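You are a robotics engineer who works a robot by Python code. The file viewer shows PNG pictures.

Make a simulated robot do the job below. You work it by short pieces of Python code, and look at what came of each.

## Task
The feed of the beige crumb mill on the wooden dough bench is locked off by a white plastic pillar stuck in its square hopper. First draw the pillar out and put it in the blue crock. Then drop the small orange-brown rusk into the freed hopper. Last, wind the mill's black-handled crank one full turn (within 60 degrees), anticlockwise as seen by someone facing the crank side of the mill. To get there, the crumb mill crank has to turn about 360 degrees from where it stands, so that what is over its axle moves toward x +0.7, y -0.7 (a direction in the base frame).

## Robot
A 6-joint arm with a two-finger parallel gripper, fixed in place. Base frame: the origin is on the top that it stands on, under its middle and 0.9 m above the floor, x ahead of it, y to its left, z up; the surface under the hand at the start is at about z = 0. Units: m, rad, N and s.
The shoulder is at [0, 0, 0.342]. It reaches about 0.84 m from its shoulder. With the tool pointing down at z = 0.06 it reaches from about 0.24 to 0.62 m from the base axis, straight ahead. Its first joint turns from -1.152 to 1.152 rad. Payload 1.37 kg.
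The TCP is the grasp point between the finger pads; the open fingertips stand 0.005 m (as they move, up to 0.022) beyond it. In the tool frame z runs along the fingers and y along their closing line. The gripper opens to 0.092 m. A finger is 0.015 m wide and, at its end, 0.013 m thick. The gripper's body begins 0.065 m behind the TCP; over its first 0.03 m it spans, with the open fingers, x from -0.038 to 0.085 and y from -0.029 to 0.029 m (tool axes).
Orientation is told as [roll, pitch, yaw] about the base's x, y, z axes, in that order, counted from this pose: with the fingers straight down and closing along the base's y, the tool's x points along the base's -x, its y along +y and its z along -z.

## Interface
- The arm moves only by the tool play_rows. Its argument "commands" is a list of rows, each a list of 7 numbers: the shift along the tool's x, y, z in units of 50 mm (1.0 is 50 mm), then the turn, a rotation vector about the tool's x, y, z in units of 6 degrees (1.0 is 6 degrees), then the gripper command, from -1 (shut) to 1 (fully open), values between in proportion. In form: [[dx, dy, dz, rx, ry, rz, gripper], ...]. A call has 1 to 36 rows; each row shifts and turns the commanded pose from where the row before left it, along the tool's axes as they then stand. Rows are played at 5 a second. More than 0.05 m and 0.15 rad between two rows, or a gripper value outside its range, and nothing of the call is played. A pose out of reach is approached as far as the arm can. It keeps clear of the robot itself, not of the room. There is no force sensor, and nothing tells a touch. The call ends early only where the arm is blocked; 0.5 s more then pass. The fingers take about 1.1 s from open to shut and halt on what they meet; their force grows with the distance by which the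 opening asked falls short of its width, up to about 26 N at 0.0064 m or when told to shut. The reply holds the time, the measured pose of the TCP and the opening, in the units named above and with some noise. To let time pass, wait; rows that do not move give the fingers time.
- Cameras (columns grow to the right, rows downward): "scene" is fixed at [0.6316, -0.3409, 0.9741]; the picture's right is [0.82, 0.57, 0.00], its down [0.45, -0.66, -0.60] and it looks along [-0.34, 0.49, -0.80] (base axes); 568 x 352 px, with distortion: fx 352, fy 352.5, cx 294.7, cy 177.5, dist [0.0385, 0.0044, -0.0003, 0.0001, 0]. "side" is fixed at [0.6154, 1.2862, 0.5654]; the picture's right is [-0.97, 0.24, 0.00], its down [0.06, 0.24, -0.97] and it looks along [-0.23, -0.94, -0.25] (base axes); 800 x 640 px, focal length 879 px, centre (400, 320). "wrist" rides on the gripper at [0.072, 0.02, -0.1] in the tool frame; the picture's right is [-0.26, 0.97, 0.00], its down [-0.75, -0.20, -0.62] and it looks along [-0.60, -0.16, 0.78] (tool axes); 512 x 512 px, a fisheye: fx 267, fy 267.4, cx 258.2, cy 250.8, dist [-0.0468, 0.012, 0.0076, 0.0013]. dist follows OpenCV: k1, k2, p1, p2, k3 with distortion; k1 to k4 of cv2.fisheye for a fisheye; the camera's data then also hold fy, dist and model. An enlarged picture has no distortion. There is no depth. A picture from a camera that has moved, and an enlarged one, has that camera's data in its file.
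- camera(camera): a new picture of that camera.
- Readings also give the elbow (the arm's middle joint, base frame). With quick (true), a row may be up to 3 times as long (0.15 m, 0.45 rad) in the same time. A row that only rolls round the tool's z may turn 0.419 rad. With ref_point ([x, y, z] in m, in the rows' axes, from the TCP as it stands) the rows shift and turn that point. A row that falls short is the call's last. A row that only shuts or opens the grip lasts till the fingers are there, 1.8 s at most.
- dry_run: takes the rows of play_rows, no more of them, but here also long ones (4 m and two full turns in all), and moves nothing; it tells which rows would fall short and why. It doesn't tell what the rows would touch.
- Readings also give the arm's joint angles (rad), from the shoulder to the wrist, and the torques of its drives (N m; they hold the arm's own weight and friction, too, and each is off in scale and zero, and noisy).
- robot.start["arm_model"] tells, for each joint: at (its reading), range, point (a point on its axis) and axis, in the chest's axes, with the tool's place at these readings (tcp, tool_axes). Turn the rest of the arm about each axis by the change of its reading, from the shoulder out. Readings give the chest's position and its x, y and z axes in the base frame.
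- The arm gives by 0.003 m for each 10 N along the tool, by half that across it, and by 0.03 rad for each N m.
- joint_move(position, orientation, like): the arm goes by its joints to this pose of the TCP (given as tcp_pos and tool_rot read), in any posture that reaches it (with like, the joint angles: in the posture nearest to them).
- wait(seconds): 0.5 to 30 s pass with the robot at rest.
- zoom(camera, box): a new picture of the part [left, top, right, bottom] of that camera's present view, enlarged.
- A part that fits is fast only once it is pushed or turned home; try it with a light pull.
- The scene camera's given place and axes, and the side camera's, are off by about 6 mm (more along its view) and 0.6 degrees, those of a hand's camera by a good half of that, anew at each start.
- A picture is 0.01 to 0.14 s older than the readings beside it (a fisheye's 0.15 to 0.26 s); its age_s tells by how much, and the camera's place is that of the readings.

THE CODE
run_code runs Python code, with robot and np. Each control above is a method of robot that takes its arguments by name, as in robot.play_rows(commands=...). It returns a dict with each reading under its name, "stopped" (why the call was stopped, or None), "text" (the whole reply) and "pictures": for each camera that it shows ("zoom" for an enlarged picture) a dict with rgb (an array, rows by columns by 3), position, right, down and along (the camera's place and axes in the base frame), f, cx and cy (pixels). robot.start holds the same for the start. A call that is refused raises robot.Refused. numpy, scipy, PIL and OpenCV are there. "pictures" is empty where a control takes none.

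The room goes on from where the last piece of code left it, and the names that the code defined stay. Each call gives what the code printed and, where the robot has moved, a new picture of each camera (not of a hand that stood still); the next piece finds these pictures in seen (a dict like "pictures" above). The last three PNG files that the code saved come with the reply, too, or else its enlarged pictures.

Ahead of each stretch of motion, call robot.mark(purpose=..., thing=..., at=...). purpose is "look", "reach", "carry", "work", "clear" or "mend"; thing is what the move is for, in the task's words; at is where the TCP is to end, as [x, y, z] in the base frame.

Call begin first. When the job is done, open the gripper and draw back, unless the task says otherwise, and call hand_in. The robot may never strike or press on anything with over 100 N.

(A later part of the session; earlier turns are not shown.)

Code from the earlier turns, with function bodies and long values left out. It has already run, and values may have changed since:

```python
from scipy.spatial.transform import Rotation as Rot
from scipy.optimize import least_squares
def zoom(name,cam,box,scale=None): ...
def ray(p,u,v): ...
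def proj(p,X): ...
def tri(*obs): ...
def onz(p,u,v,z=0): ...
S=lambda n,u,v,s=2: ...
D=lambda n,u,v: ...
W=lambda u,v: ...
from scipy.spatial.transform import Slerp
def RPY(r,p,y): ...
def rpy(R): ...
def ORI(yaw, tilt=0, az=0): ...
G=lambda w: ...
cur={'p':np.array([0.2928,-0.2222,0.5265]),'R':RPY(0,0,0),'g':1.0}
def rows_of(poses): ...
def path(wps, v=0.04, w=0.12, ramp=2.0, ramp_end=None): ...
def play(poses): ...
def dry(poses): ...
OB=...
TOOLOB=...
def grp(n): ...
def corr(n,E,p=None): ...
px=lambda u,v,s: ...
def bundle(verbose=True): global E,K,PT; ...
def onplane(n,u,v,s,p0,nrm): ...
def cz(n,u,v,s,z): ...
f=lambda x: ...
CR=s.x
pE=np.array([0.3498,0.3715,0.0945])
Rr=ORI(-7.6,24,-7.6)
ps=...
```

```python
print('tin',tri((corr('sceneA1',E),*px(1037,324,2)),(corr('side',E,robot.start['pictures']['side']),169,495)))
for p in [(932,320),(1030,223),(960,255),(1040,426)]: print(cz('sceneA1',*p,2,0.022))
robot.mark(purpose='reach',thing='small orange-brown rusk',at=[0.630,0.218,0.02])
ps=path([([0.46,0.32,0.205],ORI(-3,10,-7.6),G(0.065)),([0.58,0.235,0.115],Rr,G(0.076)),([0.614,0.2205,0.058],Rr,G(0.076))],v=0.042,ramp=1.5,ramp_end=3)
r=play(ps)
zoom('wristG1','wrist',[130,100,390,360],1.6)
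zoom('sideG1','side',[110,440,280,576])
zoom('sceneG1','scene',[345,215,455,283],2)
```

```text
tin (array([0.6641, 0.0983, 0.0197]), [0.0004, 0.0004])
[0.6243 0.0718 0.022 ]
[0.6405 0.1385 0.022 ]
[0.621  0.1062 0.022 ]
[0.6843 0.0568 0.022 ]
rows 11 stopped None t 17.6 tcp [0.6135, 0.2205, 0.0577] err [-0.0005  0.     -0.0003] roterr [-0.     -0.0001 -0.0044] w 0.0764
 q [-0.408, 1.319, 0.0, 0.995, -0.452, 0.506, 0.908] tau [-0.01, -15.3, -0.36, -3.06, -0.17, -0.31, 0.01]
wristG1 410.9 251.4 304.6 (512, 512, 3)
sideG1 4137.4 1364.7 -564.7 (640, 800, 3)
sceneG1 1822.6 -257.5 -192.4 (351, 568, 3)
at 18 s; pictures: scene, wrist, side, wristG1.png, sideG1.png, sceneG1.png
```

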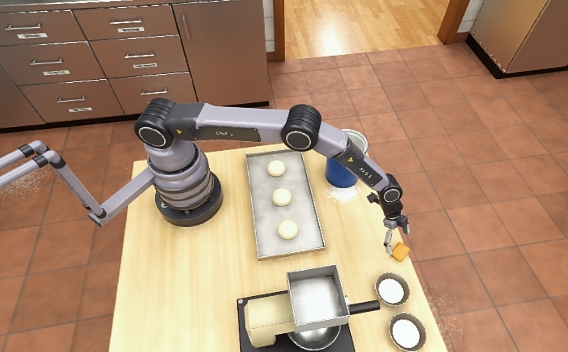

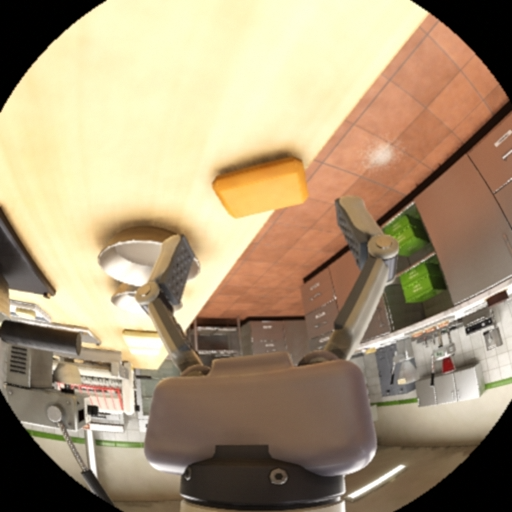

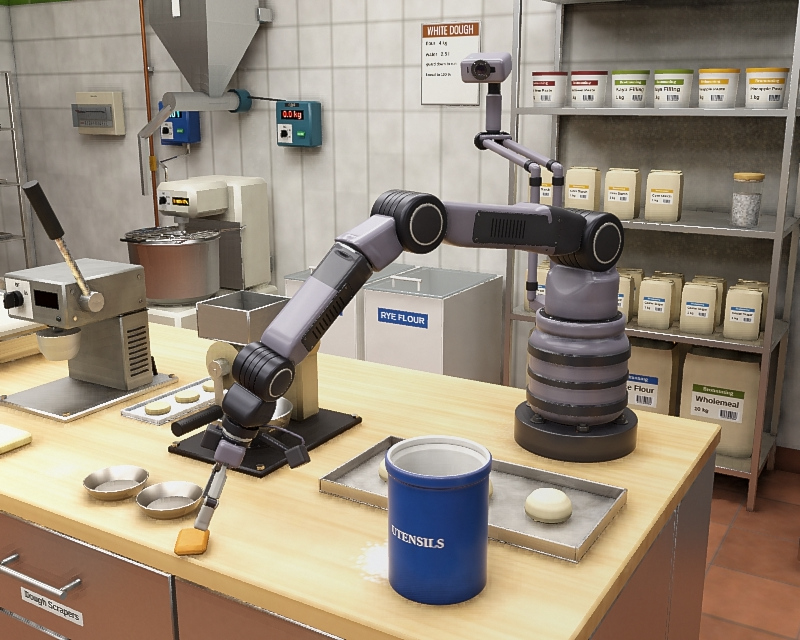

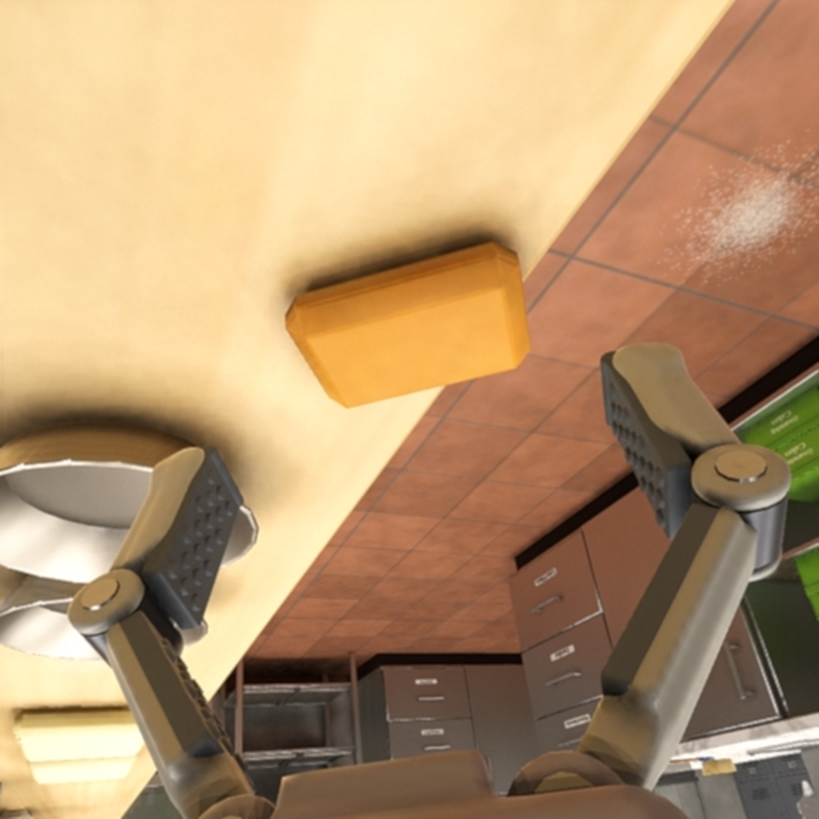

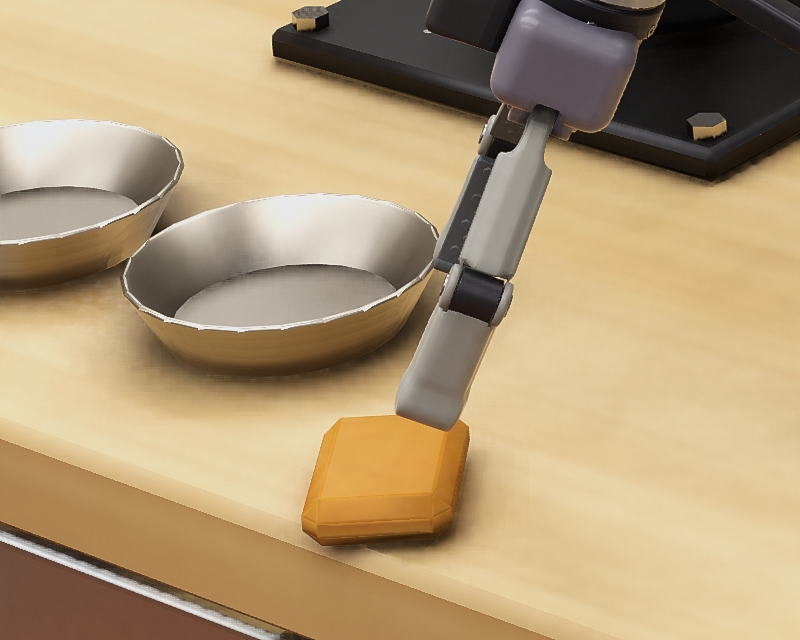

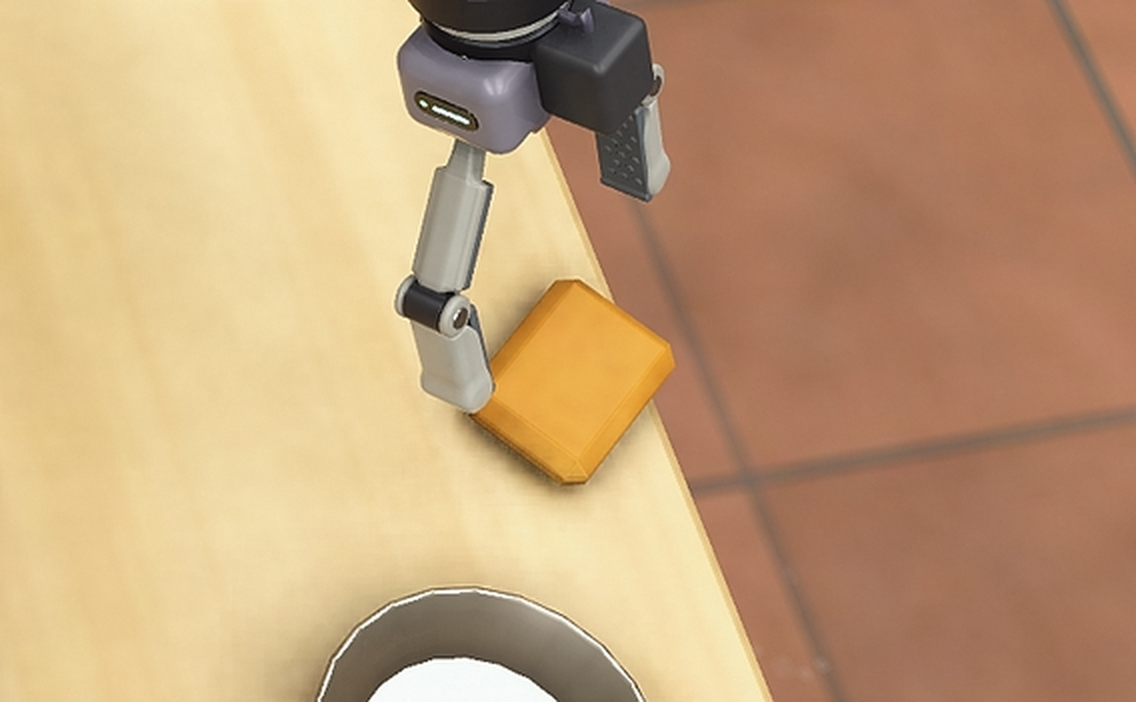

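```python
pG,RG=np.array(r['tcp_pos']),RPY(*r['tool_rot'])
OB['rusk_a'].append(('wristG1',503,288,1.6));OB['rusk_d'].append(('wristG1',307,340,1.6));OB['rusk_b'].append(('wristG1',513,366,1.6));OB['rusk_c'].append(('wristG1',349,404,1.6))
OB['handle_end'].append(('wristD2',637,417,1.6));OB['hub'].append(('wristD2',476,471,1.6))
OB['bolt1'].append(('wristD2',209,137,1.6));OB['bolt2'].append(('wristD2',595,266,1.6));OB['bolt2'].append(('sideG1',706,120,1))
OB['hopTR'].append(('wristD2',329,587,1.6));OB['hopTL'].append(('wristD2',60,548,1.6));OB['hopBR'].append(('wristD2',338,641,1.6));OB['hopBL'].append(('wristD2',123,614,1.6))
OB['hopBL'].append(('sideC1',316,426,1))
OB['gk_m']=[('sceneG1',459,318,2)]
del OB['gk_m']
TOOLOB[:]=[t for i,t in enumerate(TOOLOB) if i not in (2,3)]
dk=0.0033;dz=-0.002
TOOLOB+=[('wristG1',99,593,1.6,pG,RG,lambda k:[k[0],-k[1]-dk,k[2]+dz]),('wristG1',741,464,1.6,pG,RG,lambda k:[k[0],k[1]+dk,k[2]+dz]),
('sceneG1',459,318,2,pG,RG,lambda k:[-k[0],-k[1]-dk,k[2]+dz]),('sideG1',446,283,1,pG,RG,lambda k:[-k[0],k[1]+dk,k[2]+dz]),('sideG1',509,303,1,pG,RG,lambda k:[k[0],k[1]+dk,k[2]+dz])]
bundle()
T=lambda *o:tri(*[(corr(n,E),*px(u,v,s)) for n,u,v,s in o])
X,e=T(('sceneG1',602,184,2),('wristG1',603,356,1.6));print('tip corner',X,RG.T@(X-pG),e)
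X,e=T(('sceneG1',647,200,2),('sideG1',397,408,1));print('tip corner',X,RG.T@(X-pG),e)
for u,v in [(397,412),(449,430)]:
    X=onplane('sideG1',u,v,1,pG+RG[:,1]*0.048,RG[:,1]);print(X,RG.T@(X-pG))
# side band of the rusk at its +y end
cen=np.mean([PT['rusk_'+a] for a in 'abcd'],0);print('centre',cen)
for u,v in [(375,523),(375,537),(378,546),(375,495)]:
    print(onplane('sideG1',u,v,1,cen+RG[:,1]*0.0275,RG[:,1]))
print([RG.T@(cz('wristG1',u,v,1.6,0.007)-pG) for u,v in [(287,322),(521,270)]])
```

```text
rusk_a side4 [ 0.0015 -0.0001  0.0001]
   tool wristA1 [-0.0003  0.0012 -0.0012]
   tool wristA1 [ 0.0001 -0.002  -0.001 ]
   tool wristG1 [0.     0.0023 0.0011]
[[ 0.0023  0.0033  0.0112  0.0032  0.0068 -0.0105]
 [-0.0014 -0.0005  0.003  -0.0002 -0.0058  0.0014]
 [-0.0023  0.001   0.0026 -0.      0.0029  0.0014]] [ 0.0086  0.0458 -0.0271  0.0125] 23.579363637896197
hopTR [ 0.5345 -0.0267  0.2491]
hopBR [ 0.6099 -0.1021  0.2494]
hopTL [ 0.4584 -0.1028  0.2494]
hopBL [ 0.5341 -0.1784  0.2493]
pillar [ 0.532  -0.1387  0.2851]
handle_end [0.6511 0.0139 0.0858]
hub [ 0.589  -0.0484  0.1553]
rusk_a [0.6239 0.243  0.0145]
rusk_b [0.6521 0.2391 0.015 ]
rusk_c [0.646  0.1951 0.0151]
rusk_d [0.6176 0.1978 0.015 ]
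rusk [0.6346 0.2186 0.0143]
bolt1 [ 0.3489 -0.1622  0.0175]
bolt2 [0.5303 0.0201 0.0175]
bolt3 [ 0.474  -0.2875  0.0175]
tray1 [ 0.3112 -0.0388  0.0226]
tray2 [0.4506 0.0991 0.0224]
tray3 [0.1721 0.3781 0.0227]
tray4 [0.0326 0.2406 0.0226]
tip corner [0.617  0.2581 0.0449] [0.0067 0.0377 0.011 ] [0.0002, 0.0002]
tip corner [0.6301 0.2584 0.0483] [-0.0064  0.0398  0.0132] [0.0005, 0.0005]
[0.6306 0.2666 0.0513] [-0.0071  0.048   0.0102]
[0.6177 0.2684 0.0454] [0.0072 0.048  0.0103]
centre [0.6349 0.2188 0.0149]
[0.6385 0.246  0.0091]
[0.6387 0.246  0.005 ]
[0.6381 0.2461 0.0023]
[0.638  0.2461 0.0174]
[array([ 0.0127, -0.027 ,  0.0498]), array([0.01  , 0.0291, 0.051 ])]
at 18 s; pictures: none, as the robot has not moved
```

```python
robot.mark(purpose='reach',thing='small orange-brown rusk',at=[0.6303,0.2193,0.021])
pR=np.array([0.6303,0.2193,0.0212])
ps=path([(pR,Rr,G(0.072))],v=0.014,ramp=1.5,ramp_end=2.5)
ps.append((pR,Rr,G(0.051)))
r=play(ps)
zoom('wristH1','wrist',[130,100,390,360],1.6)
zoom('sideH1','side',[125,470,260,578])
```

```text
rows 6 stopped None t 20.0 tcp [0.6308, 0.2195, 0.0216] err [0.0005 0.0002 0.0004] roterr [ 0.0015 -0.0023 -0.0035] w 0.056
 q [-0.394, 1.459, 0.0, 0.791, -0.401, 0.559, 0.836] tau [-0.16, -14.79, -0.35, -3.62, -0.1, -0.16, -0.03]
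wristH1 410.9 251.4 304.6 (512, 512, 3)
sideH1 5210.0 1629.6 -888.9 (640, 800, 3)
at 20 s; pictures: scene, wrist, side, wristH1.png, sideH1.png
```

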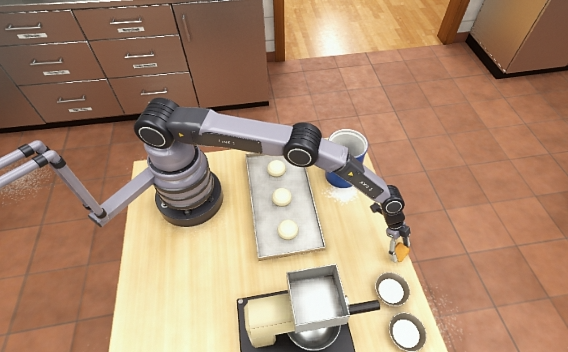

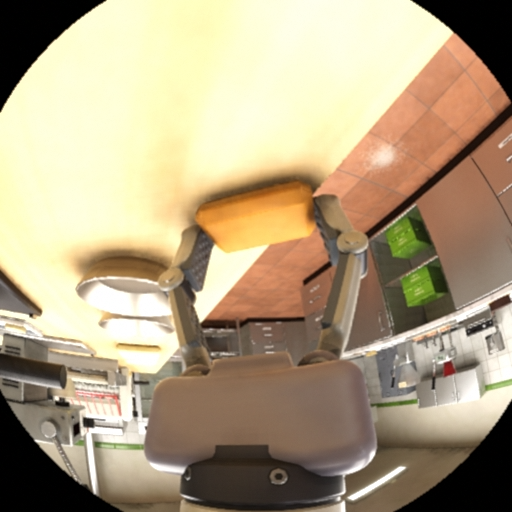

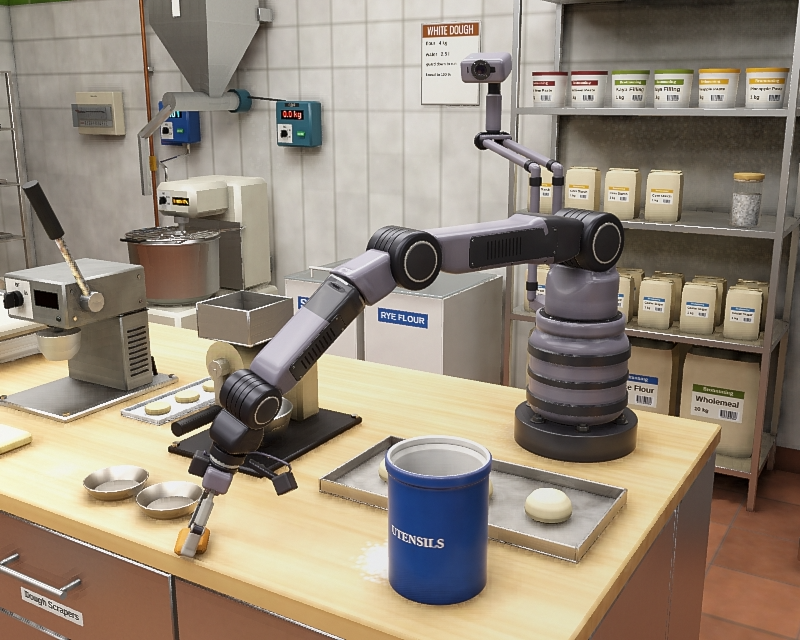

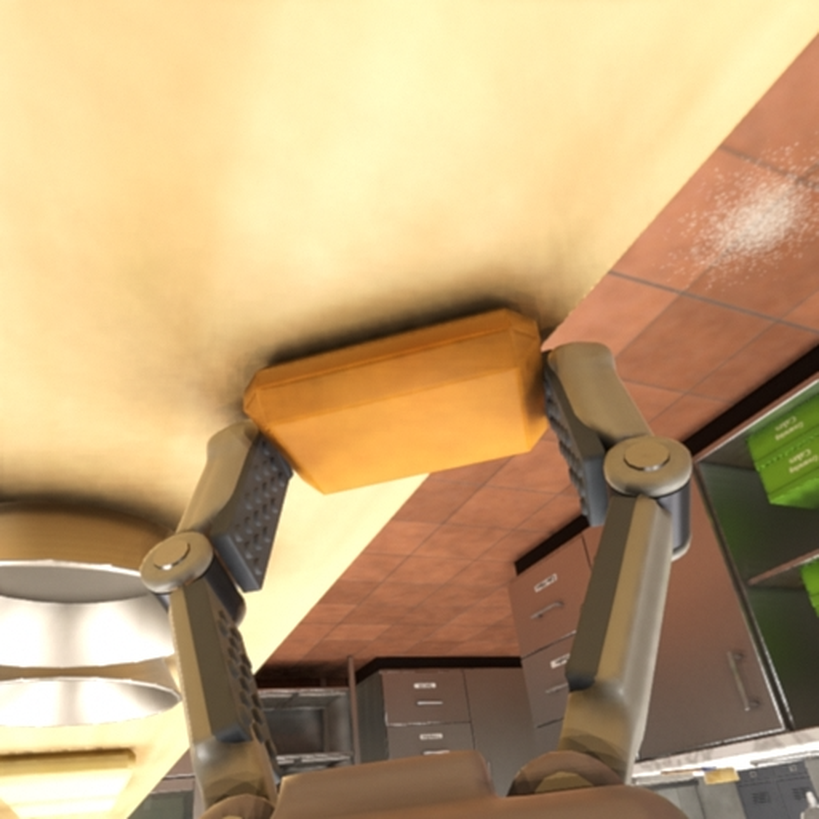

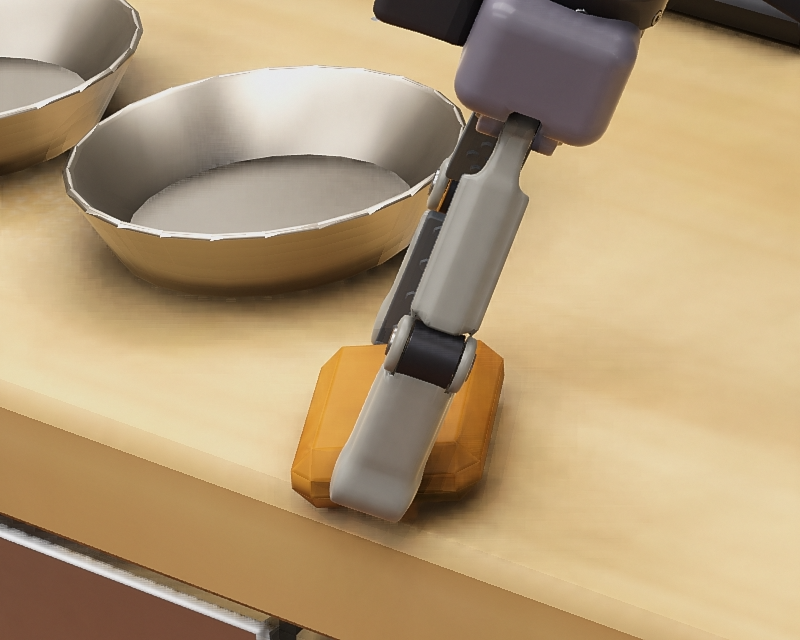

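```python
g=G(0.051);Rh=ORI(0,14,0)
HC=np.mean([PT['hop'+a] for a in ('TR','BR','TL','BL')],0);print(HC)
pH=np.array([HC[0]-0.001,HC[1],0.229])
robot.mark(purpose='carry',thing='small orange-brown rusk into the hopper',at=pH.tolist())
ps=path([([0.623,0.218,0.07],Rr,g),([0.588,0.155,0.225],ORI(-5,21,-5),g),([0.552,0.035,0.308],ORI(-2,17,-2),g),([0.536,-0.07,0.312],Rh,g),([pH[0],pH[1],0.28],Rh,g),(pH,Rh,g)],v=0.036,ramp=3,ramp_end=5)
print(np.array([p[0] for p in ps]))
r=play(ps)
zoom('wristI1','wrist',[100,80,420,400],1.6)
zoom('sideI1','side',[175,230,345,366])
```

```text
[ 0.5342 -0.1025  0.2493]
[[ 0.6295  0.2193  0.0269]
 [ 0.6272  0.219   0.0438]
 [ 0.6227  0.2179  0.072 ]
 [ 0.6165  0.2128  0.1053]
 [ 0.6101  0.2029  0.1374]
 [ 0.6033  0.1895  0.1682]
 [ 0.596   0.1734  0.1975]
 [ 0.588   0.1549  0.2251]
 [ 0.5795  0.1333  0.2503]
 [ 0.5713  0.1088  0.2728]
 [ 0.5633  0.0815  0.2918]
 [ 0.5555  0.051   0.3051]
 [ 0.5487  0.0178  0.3092]
 [ 0.5431 -0.016   0.3108]
 [ 0.5383 -0.0499  0.3118]
 [ 0.5348 -0.0829  0.3072]
 [ 0.5332 -0.102   0.2838]
 [ 0.5332 -0.1025  0.2598]
 [ 0.5332 -0.1025  0.2427]
 [ 0.5332 -0.1025  0.2324]
 [ 0.5332 -0.1025  0.229 ]]
rows 21 stopped None t 24.6 tcp [0.5333, -0.1032, 0.2296] err [ 0.0001 -0.0007  0.0006] roterr [-0.0039 -0.0016 -0.007 ] w 0.056
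 q [0.208, 0.75, 0.0, 1.553, 0.082, 0.597, -0.264] tau [-0.08, -11.74, -0.29, -3.19, 0.03, -0.17, -0.05]
wristI1 297.6 251.7 279.4 (512, 512, 3)
sideI1 4137.4 1058.8 423.5 (640, 800, 3)
at 25 s; pictures: scene, wrist, side, wristI1.png, sideI1.png
```

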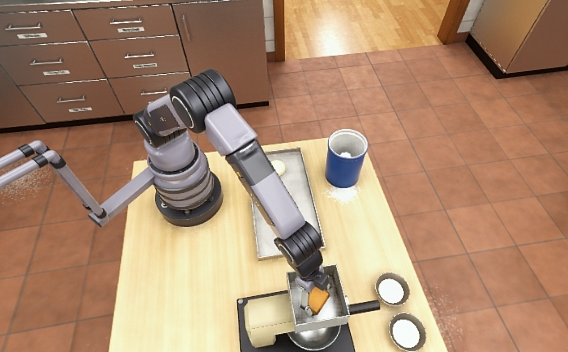

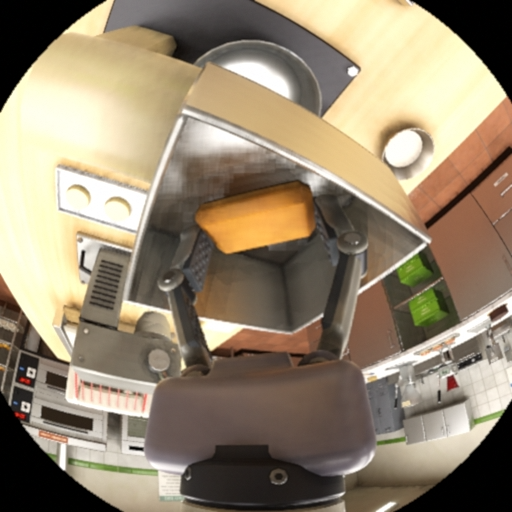

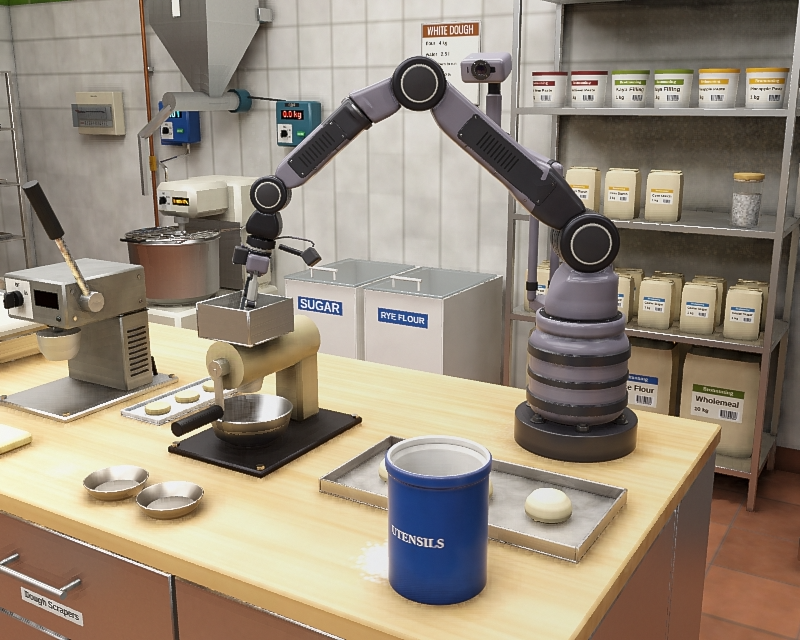

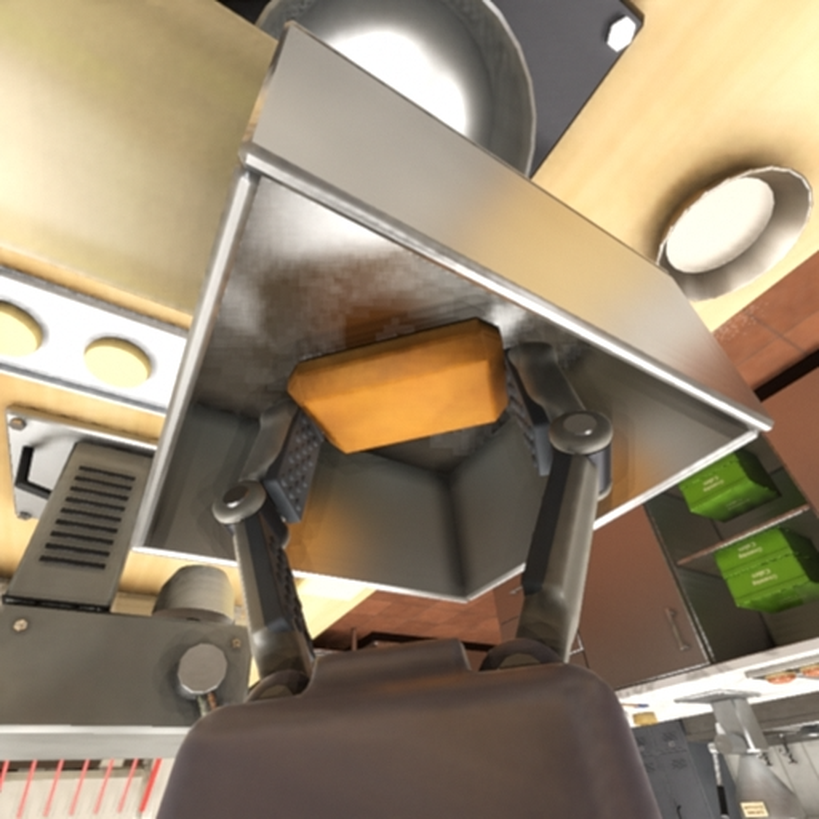

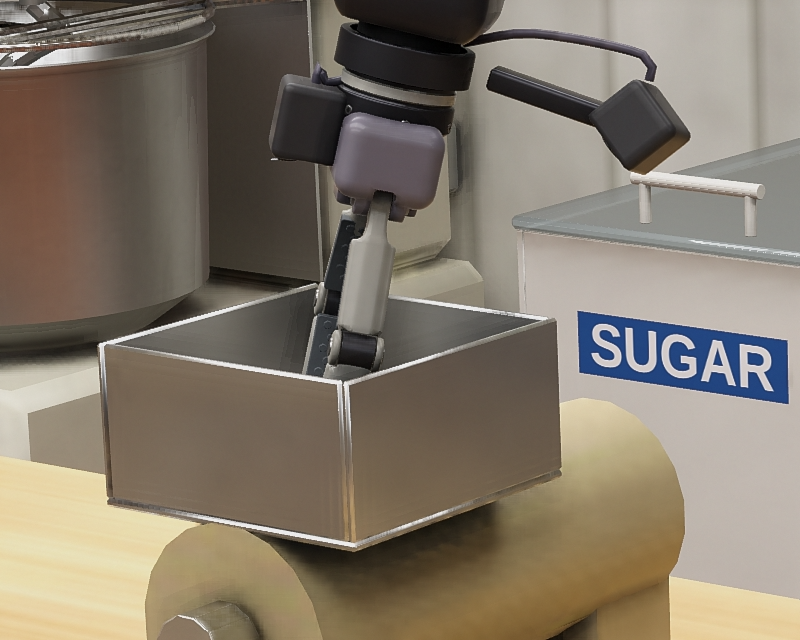

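```python
robot.mark(purpose='clear',thing='small orange-brown rusk',at=[0.531,-0.1025,0.29])
ps=[(pH,Rh,G(0.067))];cur['g']=G(0.067)
ps+=path([([0.531,-0.1025,0.29],Rh,G(0.067))],v=0.028,ramp=2,ramp_end=1)
r=play(ps)
zoom('wristJ1','wrist',[100,60,420,380],1.6)
es=np.array([1,1,0])/2**.5;et=np.array([1,-1,0])/2**.5;ez=np.array([0,0,1.])
ST=lambda s,t,z:s*es+t*et+z*ez
for k in ('hub','handle_end','hopTR','hopBR'): print(k,PT[k]@es,PT[k]@et,PT[k][2])
Rc=ORI(-135,32,-45);print(Rc)
sl=Slerp([0,1],Rot.from_matrix([Rh,Rc]));M=lambda f:sl(f).as_matrix()
t0,z0,RAD,sg=0.4506,0.1555,0.070,0.438
pK=ST(sg,t0,z0-RAD);pre=pK-0.055*Rc[:,2]
psA=path([(ST(0.37,0.425,0.305),M(0.3),G(0.064)),(ST(0.432,0.39,0.245),M(0.68),G(0.06)),(pre,Rc,G(0.056))],v=0.04,w=0.14,ramp=1.5,ramp_end=2)
print(len(psA))
hand=np.array([[x,y,z] for x in(-.011,.011) for y in(-.05,.05) for z in(.02,-.025)]+[[x,y,z] for x in(-.04,.03) for y in(-.03,.03) for z in(-.065,-.11)]+[[x,y,z] for x in(.06,.09) for y in(0,.04) for z in(-.083,-.12)]+[[x,y,z] for x in(-.045,.045) for y in(-.045,.045) for z in(-.13,-.2)])
def clear(ps):
    out=[]
    for p,R,g in ps:
        X=p+hand@R.T;c=np.c_[X@es,X@et,X[:,2]];m=9
        for lo,hi in [([0.25,0.395,0.19],[0.36,0.505,0.25]),([0.15,0.41,0],[0.384,0.49,0.195])]:
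            m=min(m,np.linalg.norm(np.maximum(0,np.maximum(lo-c,c-hi)),axis=1).min())
        out.append(round(m,3))
    return np.array(out)
print(clear(psA))
circ=lambda a:ST(sg,t0-RAD*np.sin(np.radians(a)),z0-RAD*np.cos(np.radians(a)))
psC=[(circ(a),Rc,-1) for a in np.linspace(0,360,13)];print(clear(psC))
dry(psA+psC)
```

```text
rows 5 stopped None t 26.4 tcp [0.5321, -0.1035, 0.289] err [ 0.0011 -0.001  -0.001 ] roterr [-0.0039 -0.0027  0.002 ] w 0.0674
 q [0.209, 0.658, 0.0, 1.496, 0.072, 0.747, -0.26] tau [-0.32, -10.76, -0.4, -3.88, 0.04, -0.1, -0.01]
wristJ1 280.6 251.7 320.2 (512, 512, 3)
hub 0.3822829066451662 0.45074038291005625 0.15534327692600264
handle_end 0.4702274711427155 0.4505685346300116 0.08584627006678414
hopTR 0.3590657276426311 0.3968400652944537 0.2491472510632855
hopBR 0.35903065854953264 0.5034728481195623 0.24937211070608475
[[ 0.7071  0.5997  0.3747]
 [ 0.7071 -0.5997 -0.3747]
 [-0.      0.5299 -0.848 ]]
19
[0.02  0.024 0.026 0.026 0.025 0.023 0.018 0.011 0.007 0.012 0.024 0.035
 0.037 0.041 0.044 0.045 0.039 0.021 0.016]
[0.014 0.014 0.032 0.043 0.042 0.05  0.041 0.038 0.037 0.014 0.014 0.014
 0.014]
would fall short: row 17, 18, 19, 20, 21, 22, 23, 24, 25, 32 (row 17: joint 6 at its end (1 is at the shoulder); short by 0.013 m and 0.07 rad; another posture of the arm reaches the last pose)
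at 26 s; pictures: scene, wrist, side, wristJ1.png
```

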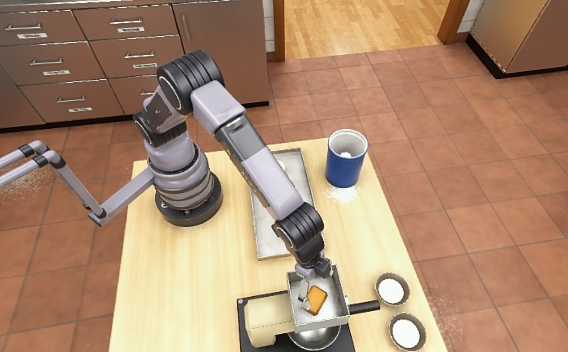

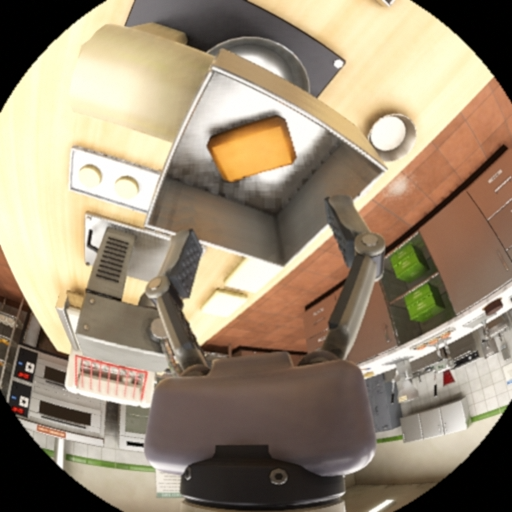

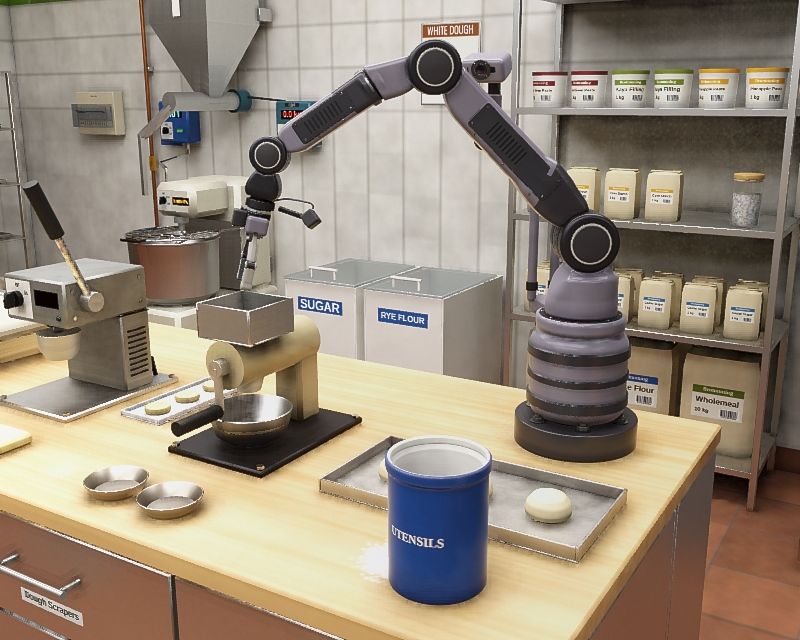

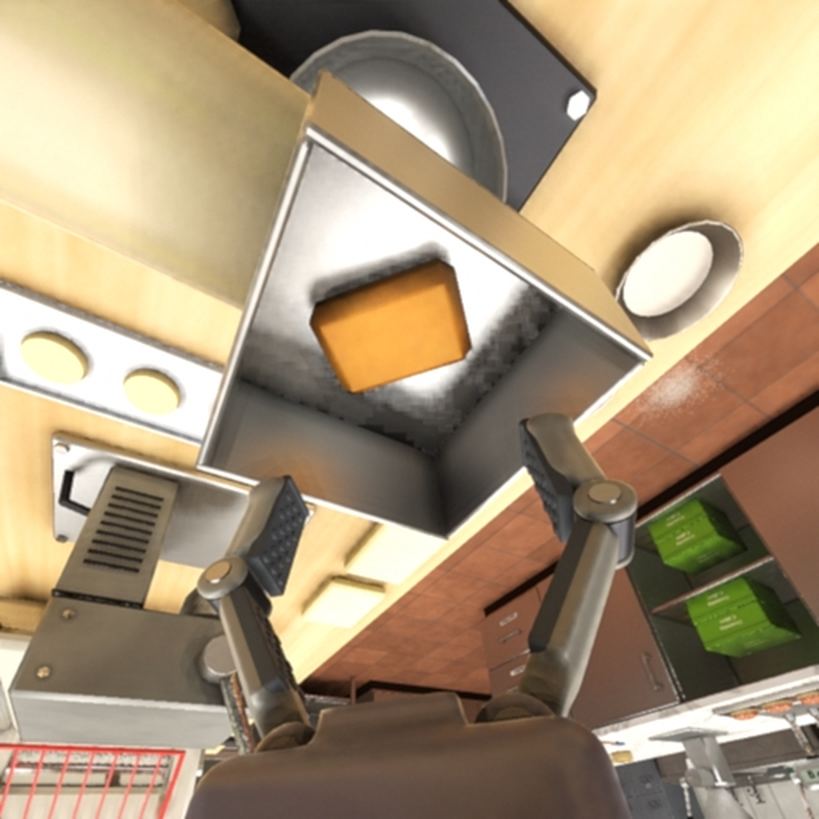

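```python
AM=robot.start['arm_model'];ch=np.array(robot.start['chest position'])
def fk(q,pts=False):
    Rm=np.eye(3);tm=np.zeros(3);P=[]
    for i in range(7):
        P.append(Rm@np.array(AM['point'][i])+tm+ch)
        if i==2: continue
        a=np.array(AM['axis'][i]);a=a/np.linalg.norm(a);c=np.array(AM['point'][i]);Q=Rot.from_rotvec(a*(q[i]-AM['at'][i])).as_matrix()
        tm=tm+Rm@(c-Q@c);Rm=Rm@Q
    p=Rm@np.array(AM['tcp'])+tm+ch;R=Rm@np.array(AM['tool_axes']).T
    return (p,R,P) if pts else (p,R)
def ik(p,R,q0):
    def f(x):
        q=np.insert(x,2,0);a,B=fk(q);return np.r_[a-p,0.2*Rot.from_matrix(B@R.T).as_rotvec()]
    s=least_squares(f,np.delete(q0,2));return np.insert(s.x,2,0),np.linalg.norm(s.fun)
print(fk(r['joint angles'])[0],r['tcp_pos'])
for tilt in (10,15,20,25,30):
    q=np.array([0,1.1,0,1.1,0.3,0.7,2.6]);out=[]
    for a in range(0,360,45):
        q,e=ik(circ(a),ORI(-135,tilt,-45),q if q[3]>0.4 else np.array([0,1.1,0,1.1,0.3,0.7,2.6]));out.append('%d:j4 %.2f j6 %.2f j7 %.2f%s'%(a,q[3],q[5],q[6],'!' if e>1e-4 else ''))
    print(tilt,' | '.join(out))
```

```text
[ 0.5324 -0.103   0.2901] [0.5321, -0.1035, 0.289]
10 0:j4 0.86 j6 0.86 j7 2.48 | 45:j4 1.14 j6 0.74 j7 2.58 | 90:j4 1.24 j6 0.78 j7 2.60 | 135:j4 1.14 j6 0.92 j7 2.54 | 180:j4 0.86 j6 1.10 j7 2.44 | 225:j4 0.33 j6 1.34 j7 2.35 | 270:j4 0.19 j6 1.31 j7 2.32! | 315:j4 0.36 j6 1.17 j7 2.37
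15 0:j4 0.96 j6 0.75 j7 2.59 | 45:j4 1.21 j6 0.66 j7 2.72 | 90:j4 1.30 j6 0.70 j7 2.73 | 135:j4 1.21 j6 0.83 j7 2.64 | 180:j4 0.96 j6 0.98 j7 2.51 | 225:j4 0.61 j6 1.13 j7 2.41 | 270:j4 0.30 j6 1.22 j7 2.37 | 315:j4 0.61 j6 0.97 j7 2.45
20 0:j4 1.04 j6 0.67 j7 2.74 | 45:j4 1.27 j6 0.60 j7 2.89 | 90:j4 1.36 j6 0.64 j7 2.89 | 135:j4 1.28 j6 0.76 j7 2.76 | 180:j4 1.05 j6 0.88 j7 2.61 | 225:j4 0.76 j6 0.98 j7 2.50 | 270:j4 0.59 j6 0.99 j7 2.47 | 315:j4 0.75 j6 0.84 j7 2.56
25 0:j4 1.11 j6 0.60 j7 2.91 | 45:j4 1.32 j6 0.56 j7 3.09 | 90:j4 1.41 j6 0.60 j7 3.07 | 135:j4 1.33 j6 0.70 j7 2.91 | 180:j4 1.13 j6 0.80 j7 2.73 | 225:j4 0.88 j6 0.87 j7 2.60 | 270:j4 0.74 j6 0.86 j7 2.58 | 315:j4 0.86 j6 0.73 j7 2.69
30 0:j4 1.17 j6 0.56 j7 3.12 | 45:j4 1.37 j6 0.54 j7 3.31 | 90:j4 1.45 j6 0.58 j7 3.27 | 135:j4 1.39 j6 0.66 j7 3.08 | 180:j4 1.20 j6 0.74 j7 2.88 | 225:j4 0.97 j6 0.78 j7 2.74 | 270:j4 0.85 j6 0.76 j7 2.72 | 315:j4 0.95 j6 0.66 j7 2.86
at 26 s; pictures: none, as the robot has not moved
```

```python
Rc=ORI(-135,19,-45)
sl=Slerp([0,1],Rot.from_matrix([Rh,Rc]))
pre=pK-0.055*Rc[:,2]
psA=path([(ST(0.38,0.43,0.31),M(0.3),G(0.064)),(ST(0.438,0.41,0.255),M(0.66),G(0.06)),(pre,Rc,G(0.056))],v=0.04,w=0.142,ramp=1.5,ramp_end=2)
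print(len(psA),clear(psA))
psC=[(circ(a),Rc,-1) for a in np.linspace(0,360,17)];print(clear(psC))
dry(psA+psC)
q=np.array(r['joint angles'])
for p,R,g in psA:
    q,e=ik(p,R,q);print(p,q)
```

```text
19 [0.021 0.026 0.03  0.031 0.032 0.03  0.027 0.019 0.017 0.019 0.029 0.036
 0.032 0.033 0.035 0.036 0.037 0.026 0.02 ]
[0.014 0.014 0.014 0.022 0.039 0.038 0.044 0.048 0.043 0.043 0.039 0.038
 0.019 0.014 0.014 0.014 0.014]
every row is in reach
[ 0.5342 -0.0976  0.2931] [ 0.1974  0.6548  0.      1.491   0.0674  0.7517 -0.1959]
[ 0.5429 -0.0844  0.2999] [ 0.1661  0.6556  0.      1.4651  0.0473  0.7603 -0.027 ]
[ 0.5517 -0.0707  0.305 ] [0.133  0.6607 0.     1.4383 0.0221 0.7662 0.1578]
[ 0.5598 -0.0577  0.3081] [ 0.1015  0.6688  0.      1.4132 -0.0061  0.7696  0.3426]
[ 0.567  -0.0456  0.3096] [ 0.0718  0.679   0.      1.3902 -0.0369  0.772   0.5271]
[ 0.5732 -0.0346  0.31  ] [ 0.0441  0.69    0.      1.3696 -0.0694  0.7744  0.7106]
[ 0.5786 -0.0232  0.3075] [ 0.0159  0.7043  0.      1.3532 -0.1044  0.7731  0.8966]
[ 0.5834 -0.0112  0.3014] [-0.0132  0.7236  0.      1.3401 -0.142   0.7674  1.0858]
[0.5879 0.0001 0.2924] [-0.0409  0.7477  0.      1.3279 -0.1804  0.7603  1.2752]
[0.5919 0.0098 0.2814] [-0.0649  0.7754  0.      1.315  -0.2176  0.7537  1.4612]
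[0.5957 0.0167 0.2692] [-0.0832  0.8057  0.      1.3006 -0.2517  0.7488  1.64  ]
[0.5992 0.0198 0.2567] [-0.0938  0.8367  0.      1.2847 -0.2809  0.746   1.8083]
[0.6025 0.0197 0.2431] [-0.0984  0.8696  0.      1.2678 -0.306   0.7434  1.9683]
[0.6056 0.0193 0.2265] [-0.1016  0.908   0.      1.2497 -0.3295  0.7384  2.1272]
[0.6085 0.0179 0.2073] [-0.1026  0.9516  0.      1.2292 -0.3507  0.7317  2.2833]
[0.6111 0.0152 0.1857] [-0.1007  1.0001  0.      1.2054 -0.3687  0.7241  2.4349]
[0.6136 0.0106 0.1624] [-0.0949  1.0531  0.      1.177  -0.3829  0.7162  2.5802]
[0.6152 0.0057 0.1438] [-0.0876  1.0956  0.      1.1521 -0.3905  0.7105  2.684 ]
[0.6157 0.0038 0.1375] [-0.0846  1.1102  0.      1.1431 -0.3924  0.7087  2.7175]
at 26 s; pictures: scene, wrist, side
```

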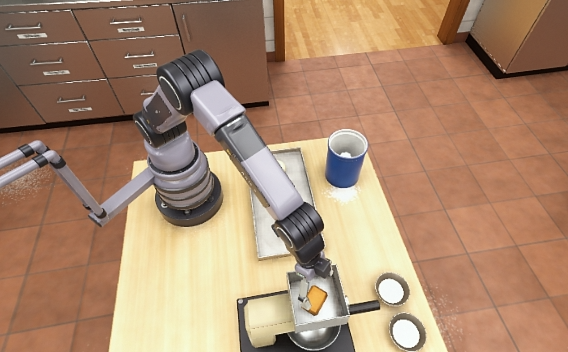

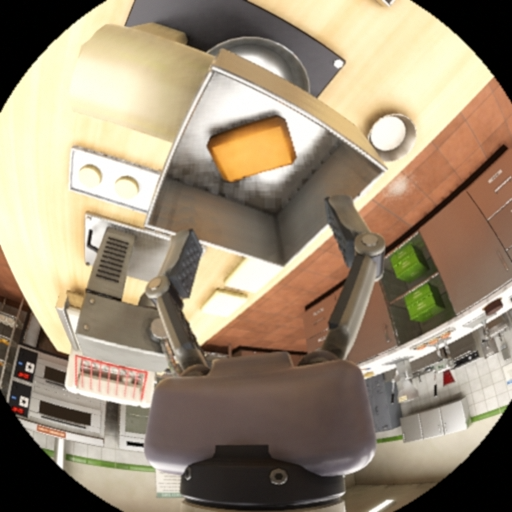

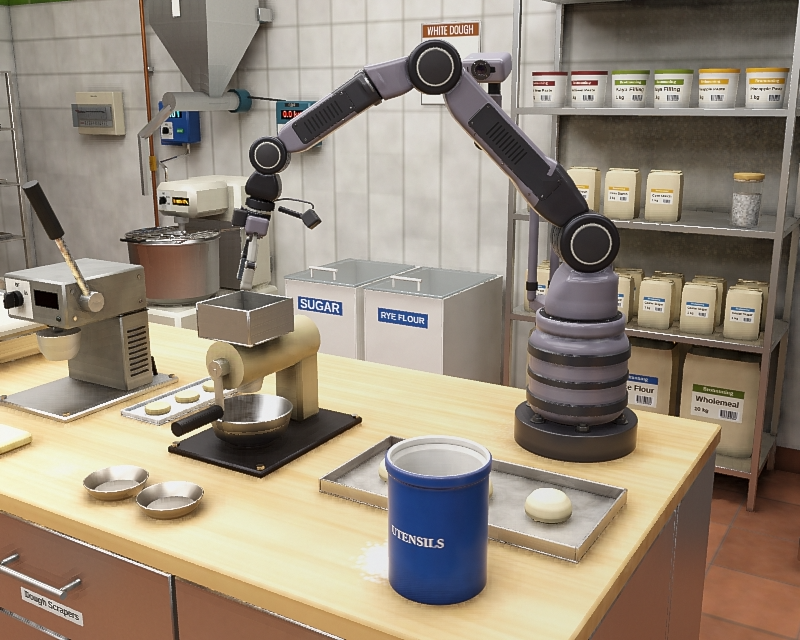

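```python
robot.mark(purpose='reach',thing='black-handled crank',at=pK.tolist())
r=play(psA)
zoom('wristK1','wrist',[130,100,390,360],1.6)
zoom('sideK1','side',[130,330,300,466])
zoom('sceneK1','scene',[310,270,420,338],2)
```

```text
rows 19 stopped None t 30.7 tcp [0.6164, 0.003, 0.1387] err [ 0.0007 -0.0008  0.0012] roterr [-0.001   0.0004 -0.0058] w 0.0566
 q [-0.086, 1.112, 0.0, 1.131, -0.391, 0.719, 2.719] tau [0.22, -13.62, -0.36, -3.5, -0.19, -0.01, 0.0]
wristK1 410.9 251.4 304.6 (512, 512, 3)
sideK1 4137.4 1270.6 -47.1 (640, 800, 3)
sceneK1 1831.1 -79.0 -476.8 (351, 568, 3)
at 31 s; pictures: scene, wrist, side, wristK1.png, sideK1.png, sceneK1.png
```

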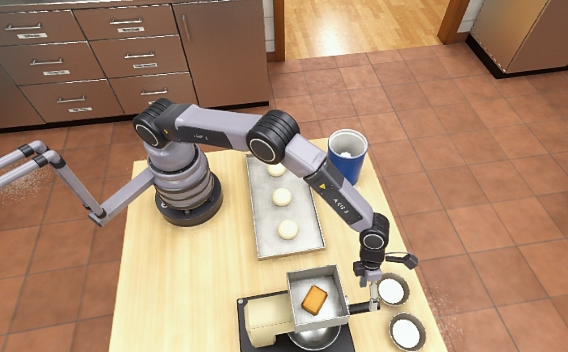

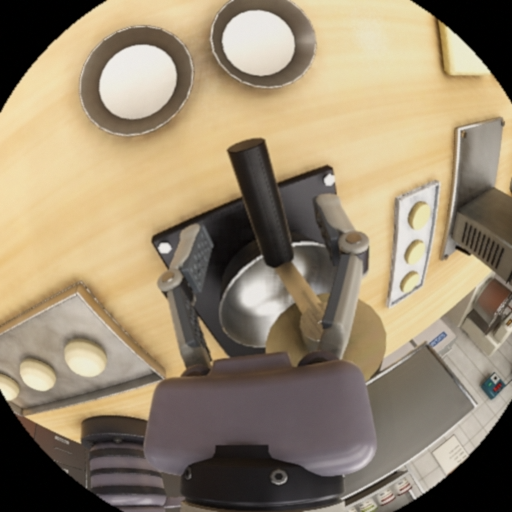

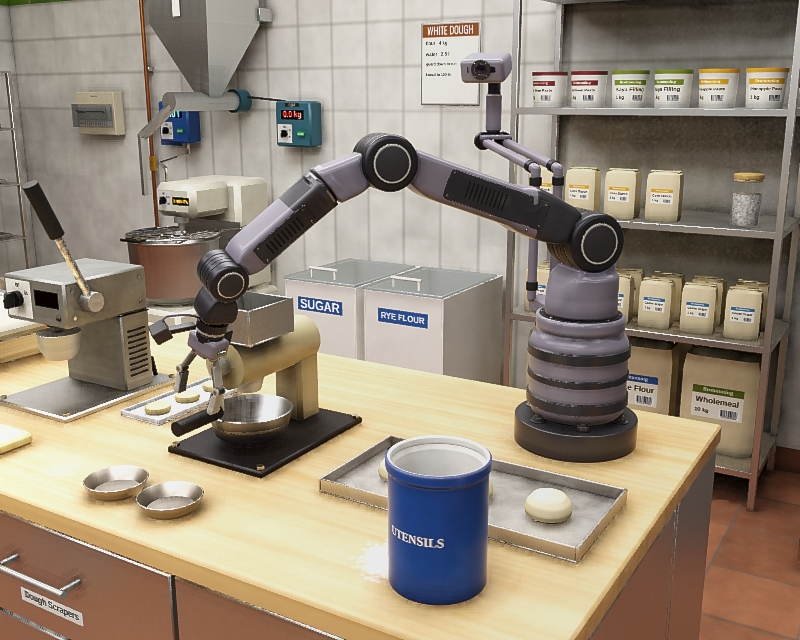

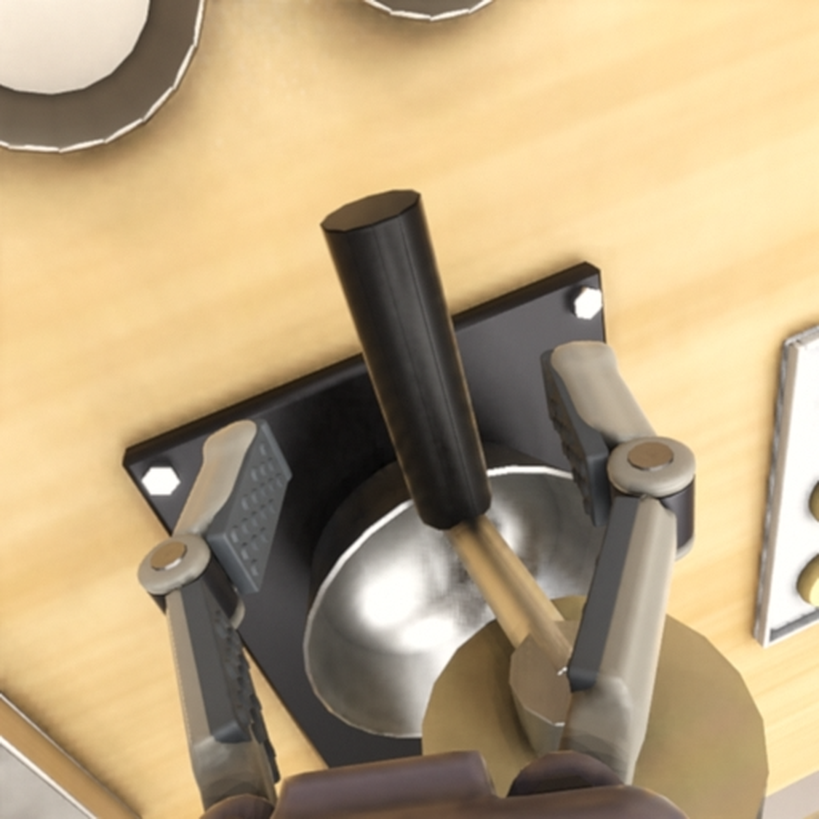

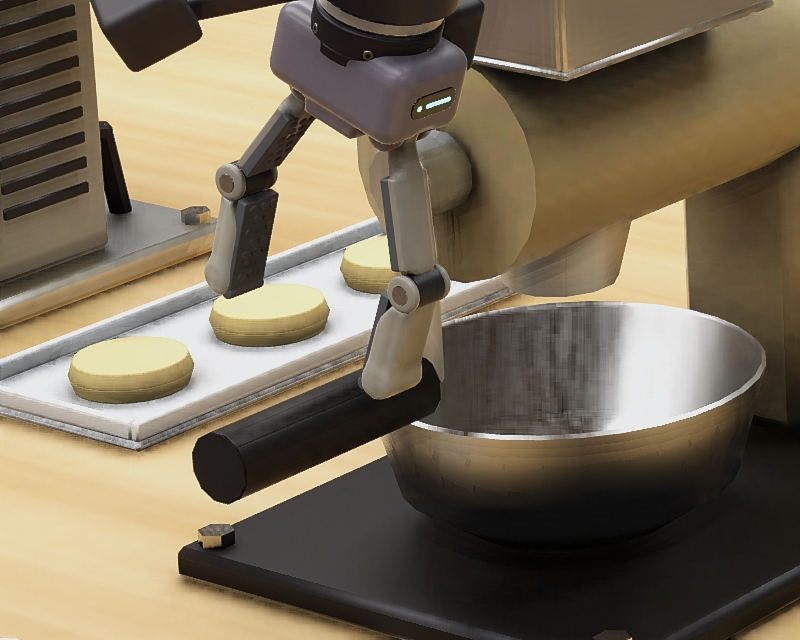

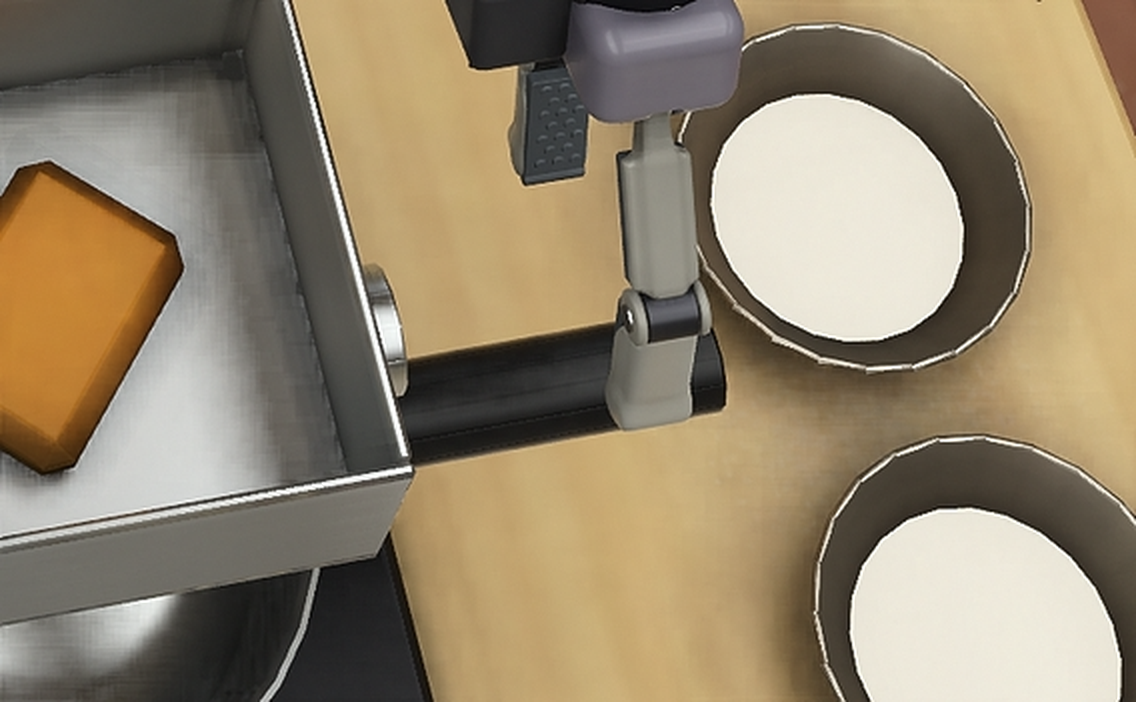

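```python
pKK,RK=np.array(r['tcp_pos']),RPY(*r['tool_rot'])
OB['handle_end']+= [('wristK1',371,211,1.6),('sideK1',219,468,1)]
OB['hub']+=[('wristK1',563,671,1.6)]
OB['bolt2']+=[('wristK1',160,481,1.6)]
OB['bolt4']=[('wristK1',587,303,1.6),('sideK1',216,531,1),('sideG1',309,14,1)]
dk=-0.0067;dz=0.0038
TOOLOB+=[('wristK1',168,555,1.6,pKK,RK,lambda k:[k[0],-k[1]-dk,k[2]+0.0038]),('wristK1',650,456,1.6,pKK,RK,lambda k:[k[0],k[1]+dk,k[2]+0.0038])]
# freeze the offsets of the earlier entries
def kn(sx,sy,dk,dz): return lambda k:[sx*k[0],sy*(k[1]+dk),k[2]+dz]
TOOLOB[:]=TOOLOB[:9]+[(n,u,v,s,pG,RG,kn(sx,sy,0.0033,-0.002)) for n,u,v,s,sx,sy in [('wristG1',99,593,1.6,1,-1),('wristG1',741,464,1.6,1,1),('sceneG1',459,318,2,-1,-1),('sideG1',446,283,1,-1,1),('sideG1',509,303,1,1,1)]]
TOOLOB+=[(n,u,v,s,pKK,RK,kn(sx,sy,-0.0067,0.0038)) for n,u,v,s,sx,sy in [('wristK1',168,555,1.6,1,-1),('wristK1',650,456,1.6,1,1),('sideK1',227,183,1,1,1),('sideK1',400,295,1,1,-1),('sceneK1',628,317,2,-1,1)]]
bundle(False)
for k in ('hub','handle_end','hopTR','hopBR','hopTL','hopBL','bolt1','bolt2','bolt3','bolt4'): print(k,np.array([PT[k]@es,PT[k]@et,PT[k][2]]))
print('tcp',pKK@es,pKK@et,pKK[2])
# handle axis from its outline in the wrist picture
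for a,b in [((345,300),(436,265)),((409,490),(484,460))]:
    A=cz('wristK1',*a,1.6,PT['handle_end'][2]);B=cz('wristK1',*b,1.6,PT['handle_end'][2]);print((A+B)/2@es,(A+B)/2@et,np.linalg.norm(A-B))
```

```text
handle_end scene2 [-0.0015 -0.0005 -0.0002]
   rusk_a side4 [ 0.0015  0.     -0.    ]
   tool wristA1 [-0.0003  0.0017 -0.0017]
   tool wristA1 [ 0.0003 -0.0034 -0.0015]
   tool wristK1 [ 0.0012 -0.0015  0.0014]
[[ 0.0024  0.0027  0.0111  0.0033  0.0067 -0.0101]
 [-0.0021 -0.0005  0.0033  0.0002 -0.0052  0.001 ]
 [-0.0018  0.0011  0.002   0.0001  0.0023  0.0014]] [ 0.0087  0.0449 -0.027   0.0121] 29.745765384882496
hub [0.3825 0.4492 0.1557]
handle_end [0.4695 0.4501 0.0863]
hopTR [0.3591 0.3964 0.2497]
hopBR [0.359  0.5031 0.2499]
hopTL [0.2515 0.3964 0.25  ]
hopBL [0.2515 0.5034 0.2498]
bolt1 [0.132  0.3609 0.018 ]
bolt2 [0.3892 0.3607 0.018 ]
bolt3 [0.1317 0.538  0.018 ]
bolt4 [0.3886 0.5384 0.0176]
tcp 0.4379819402669475 0.43373929957982815 0.1387
0.45199715005501784 0.44989387625444743 0.023665850879820212
0.3918148335024395 0.44972896358921155 0.024149968272823116
at 31 s; pictures: none, as the robot has not moved
```

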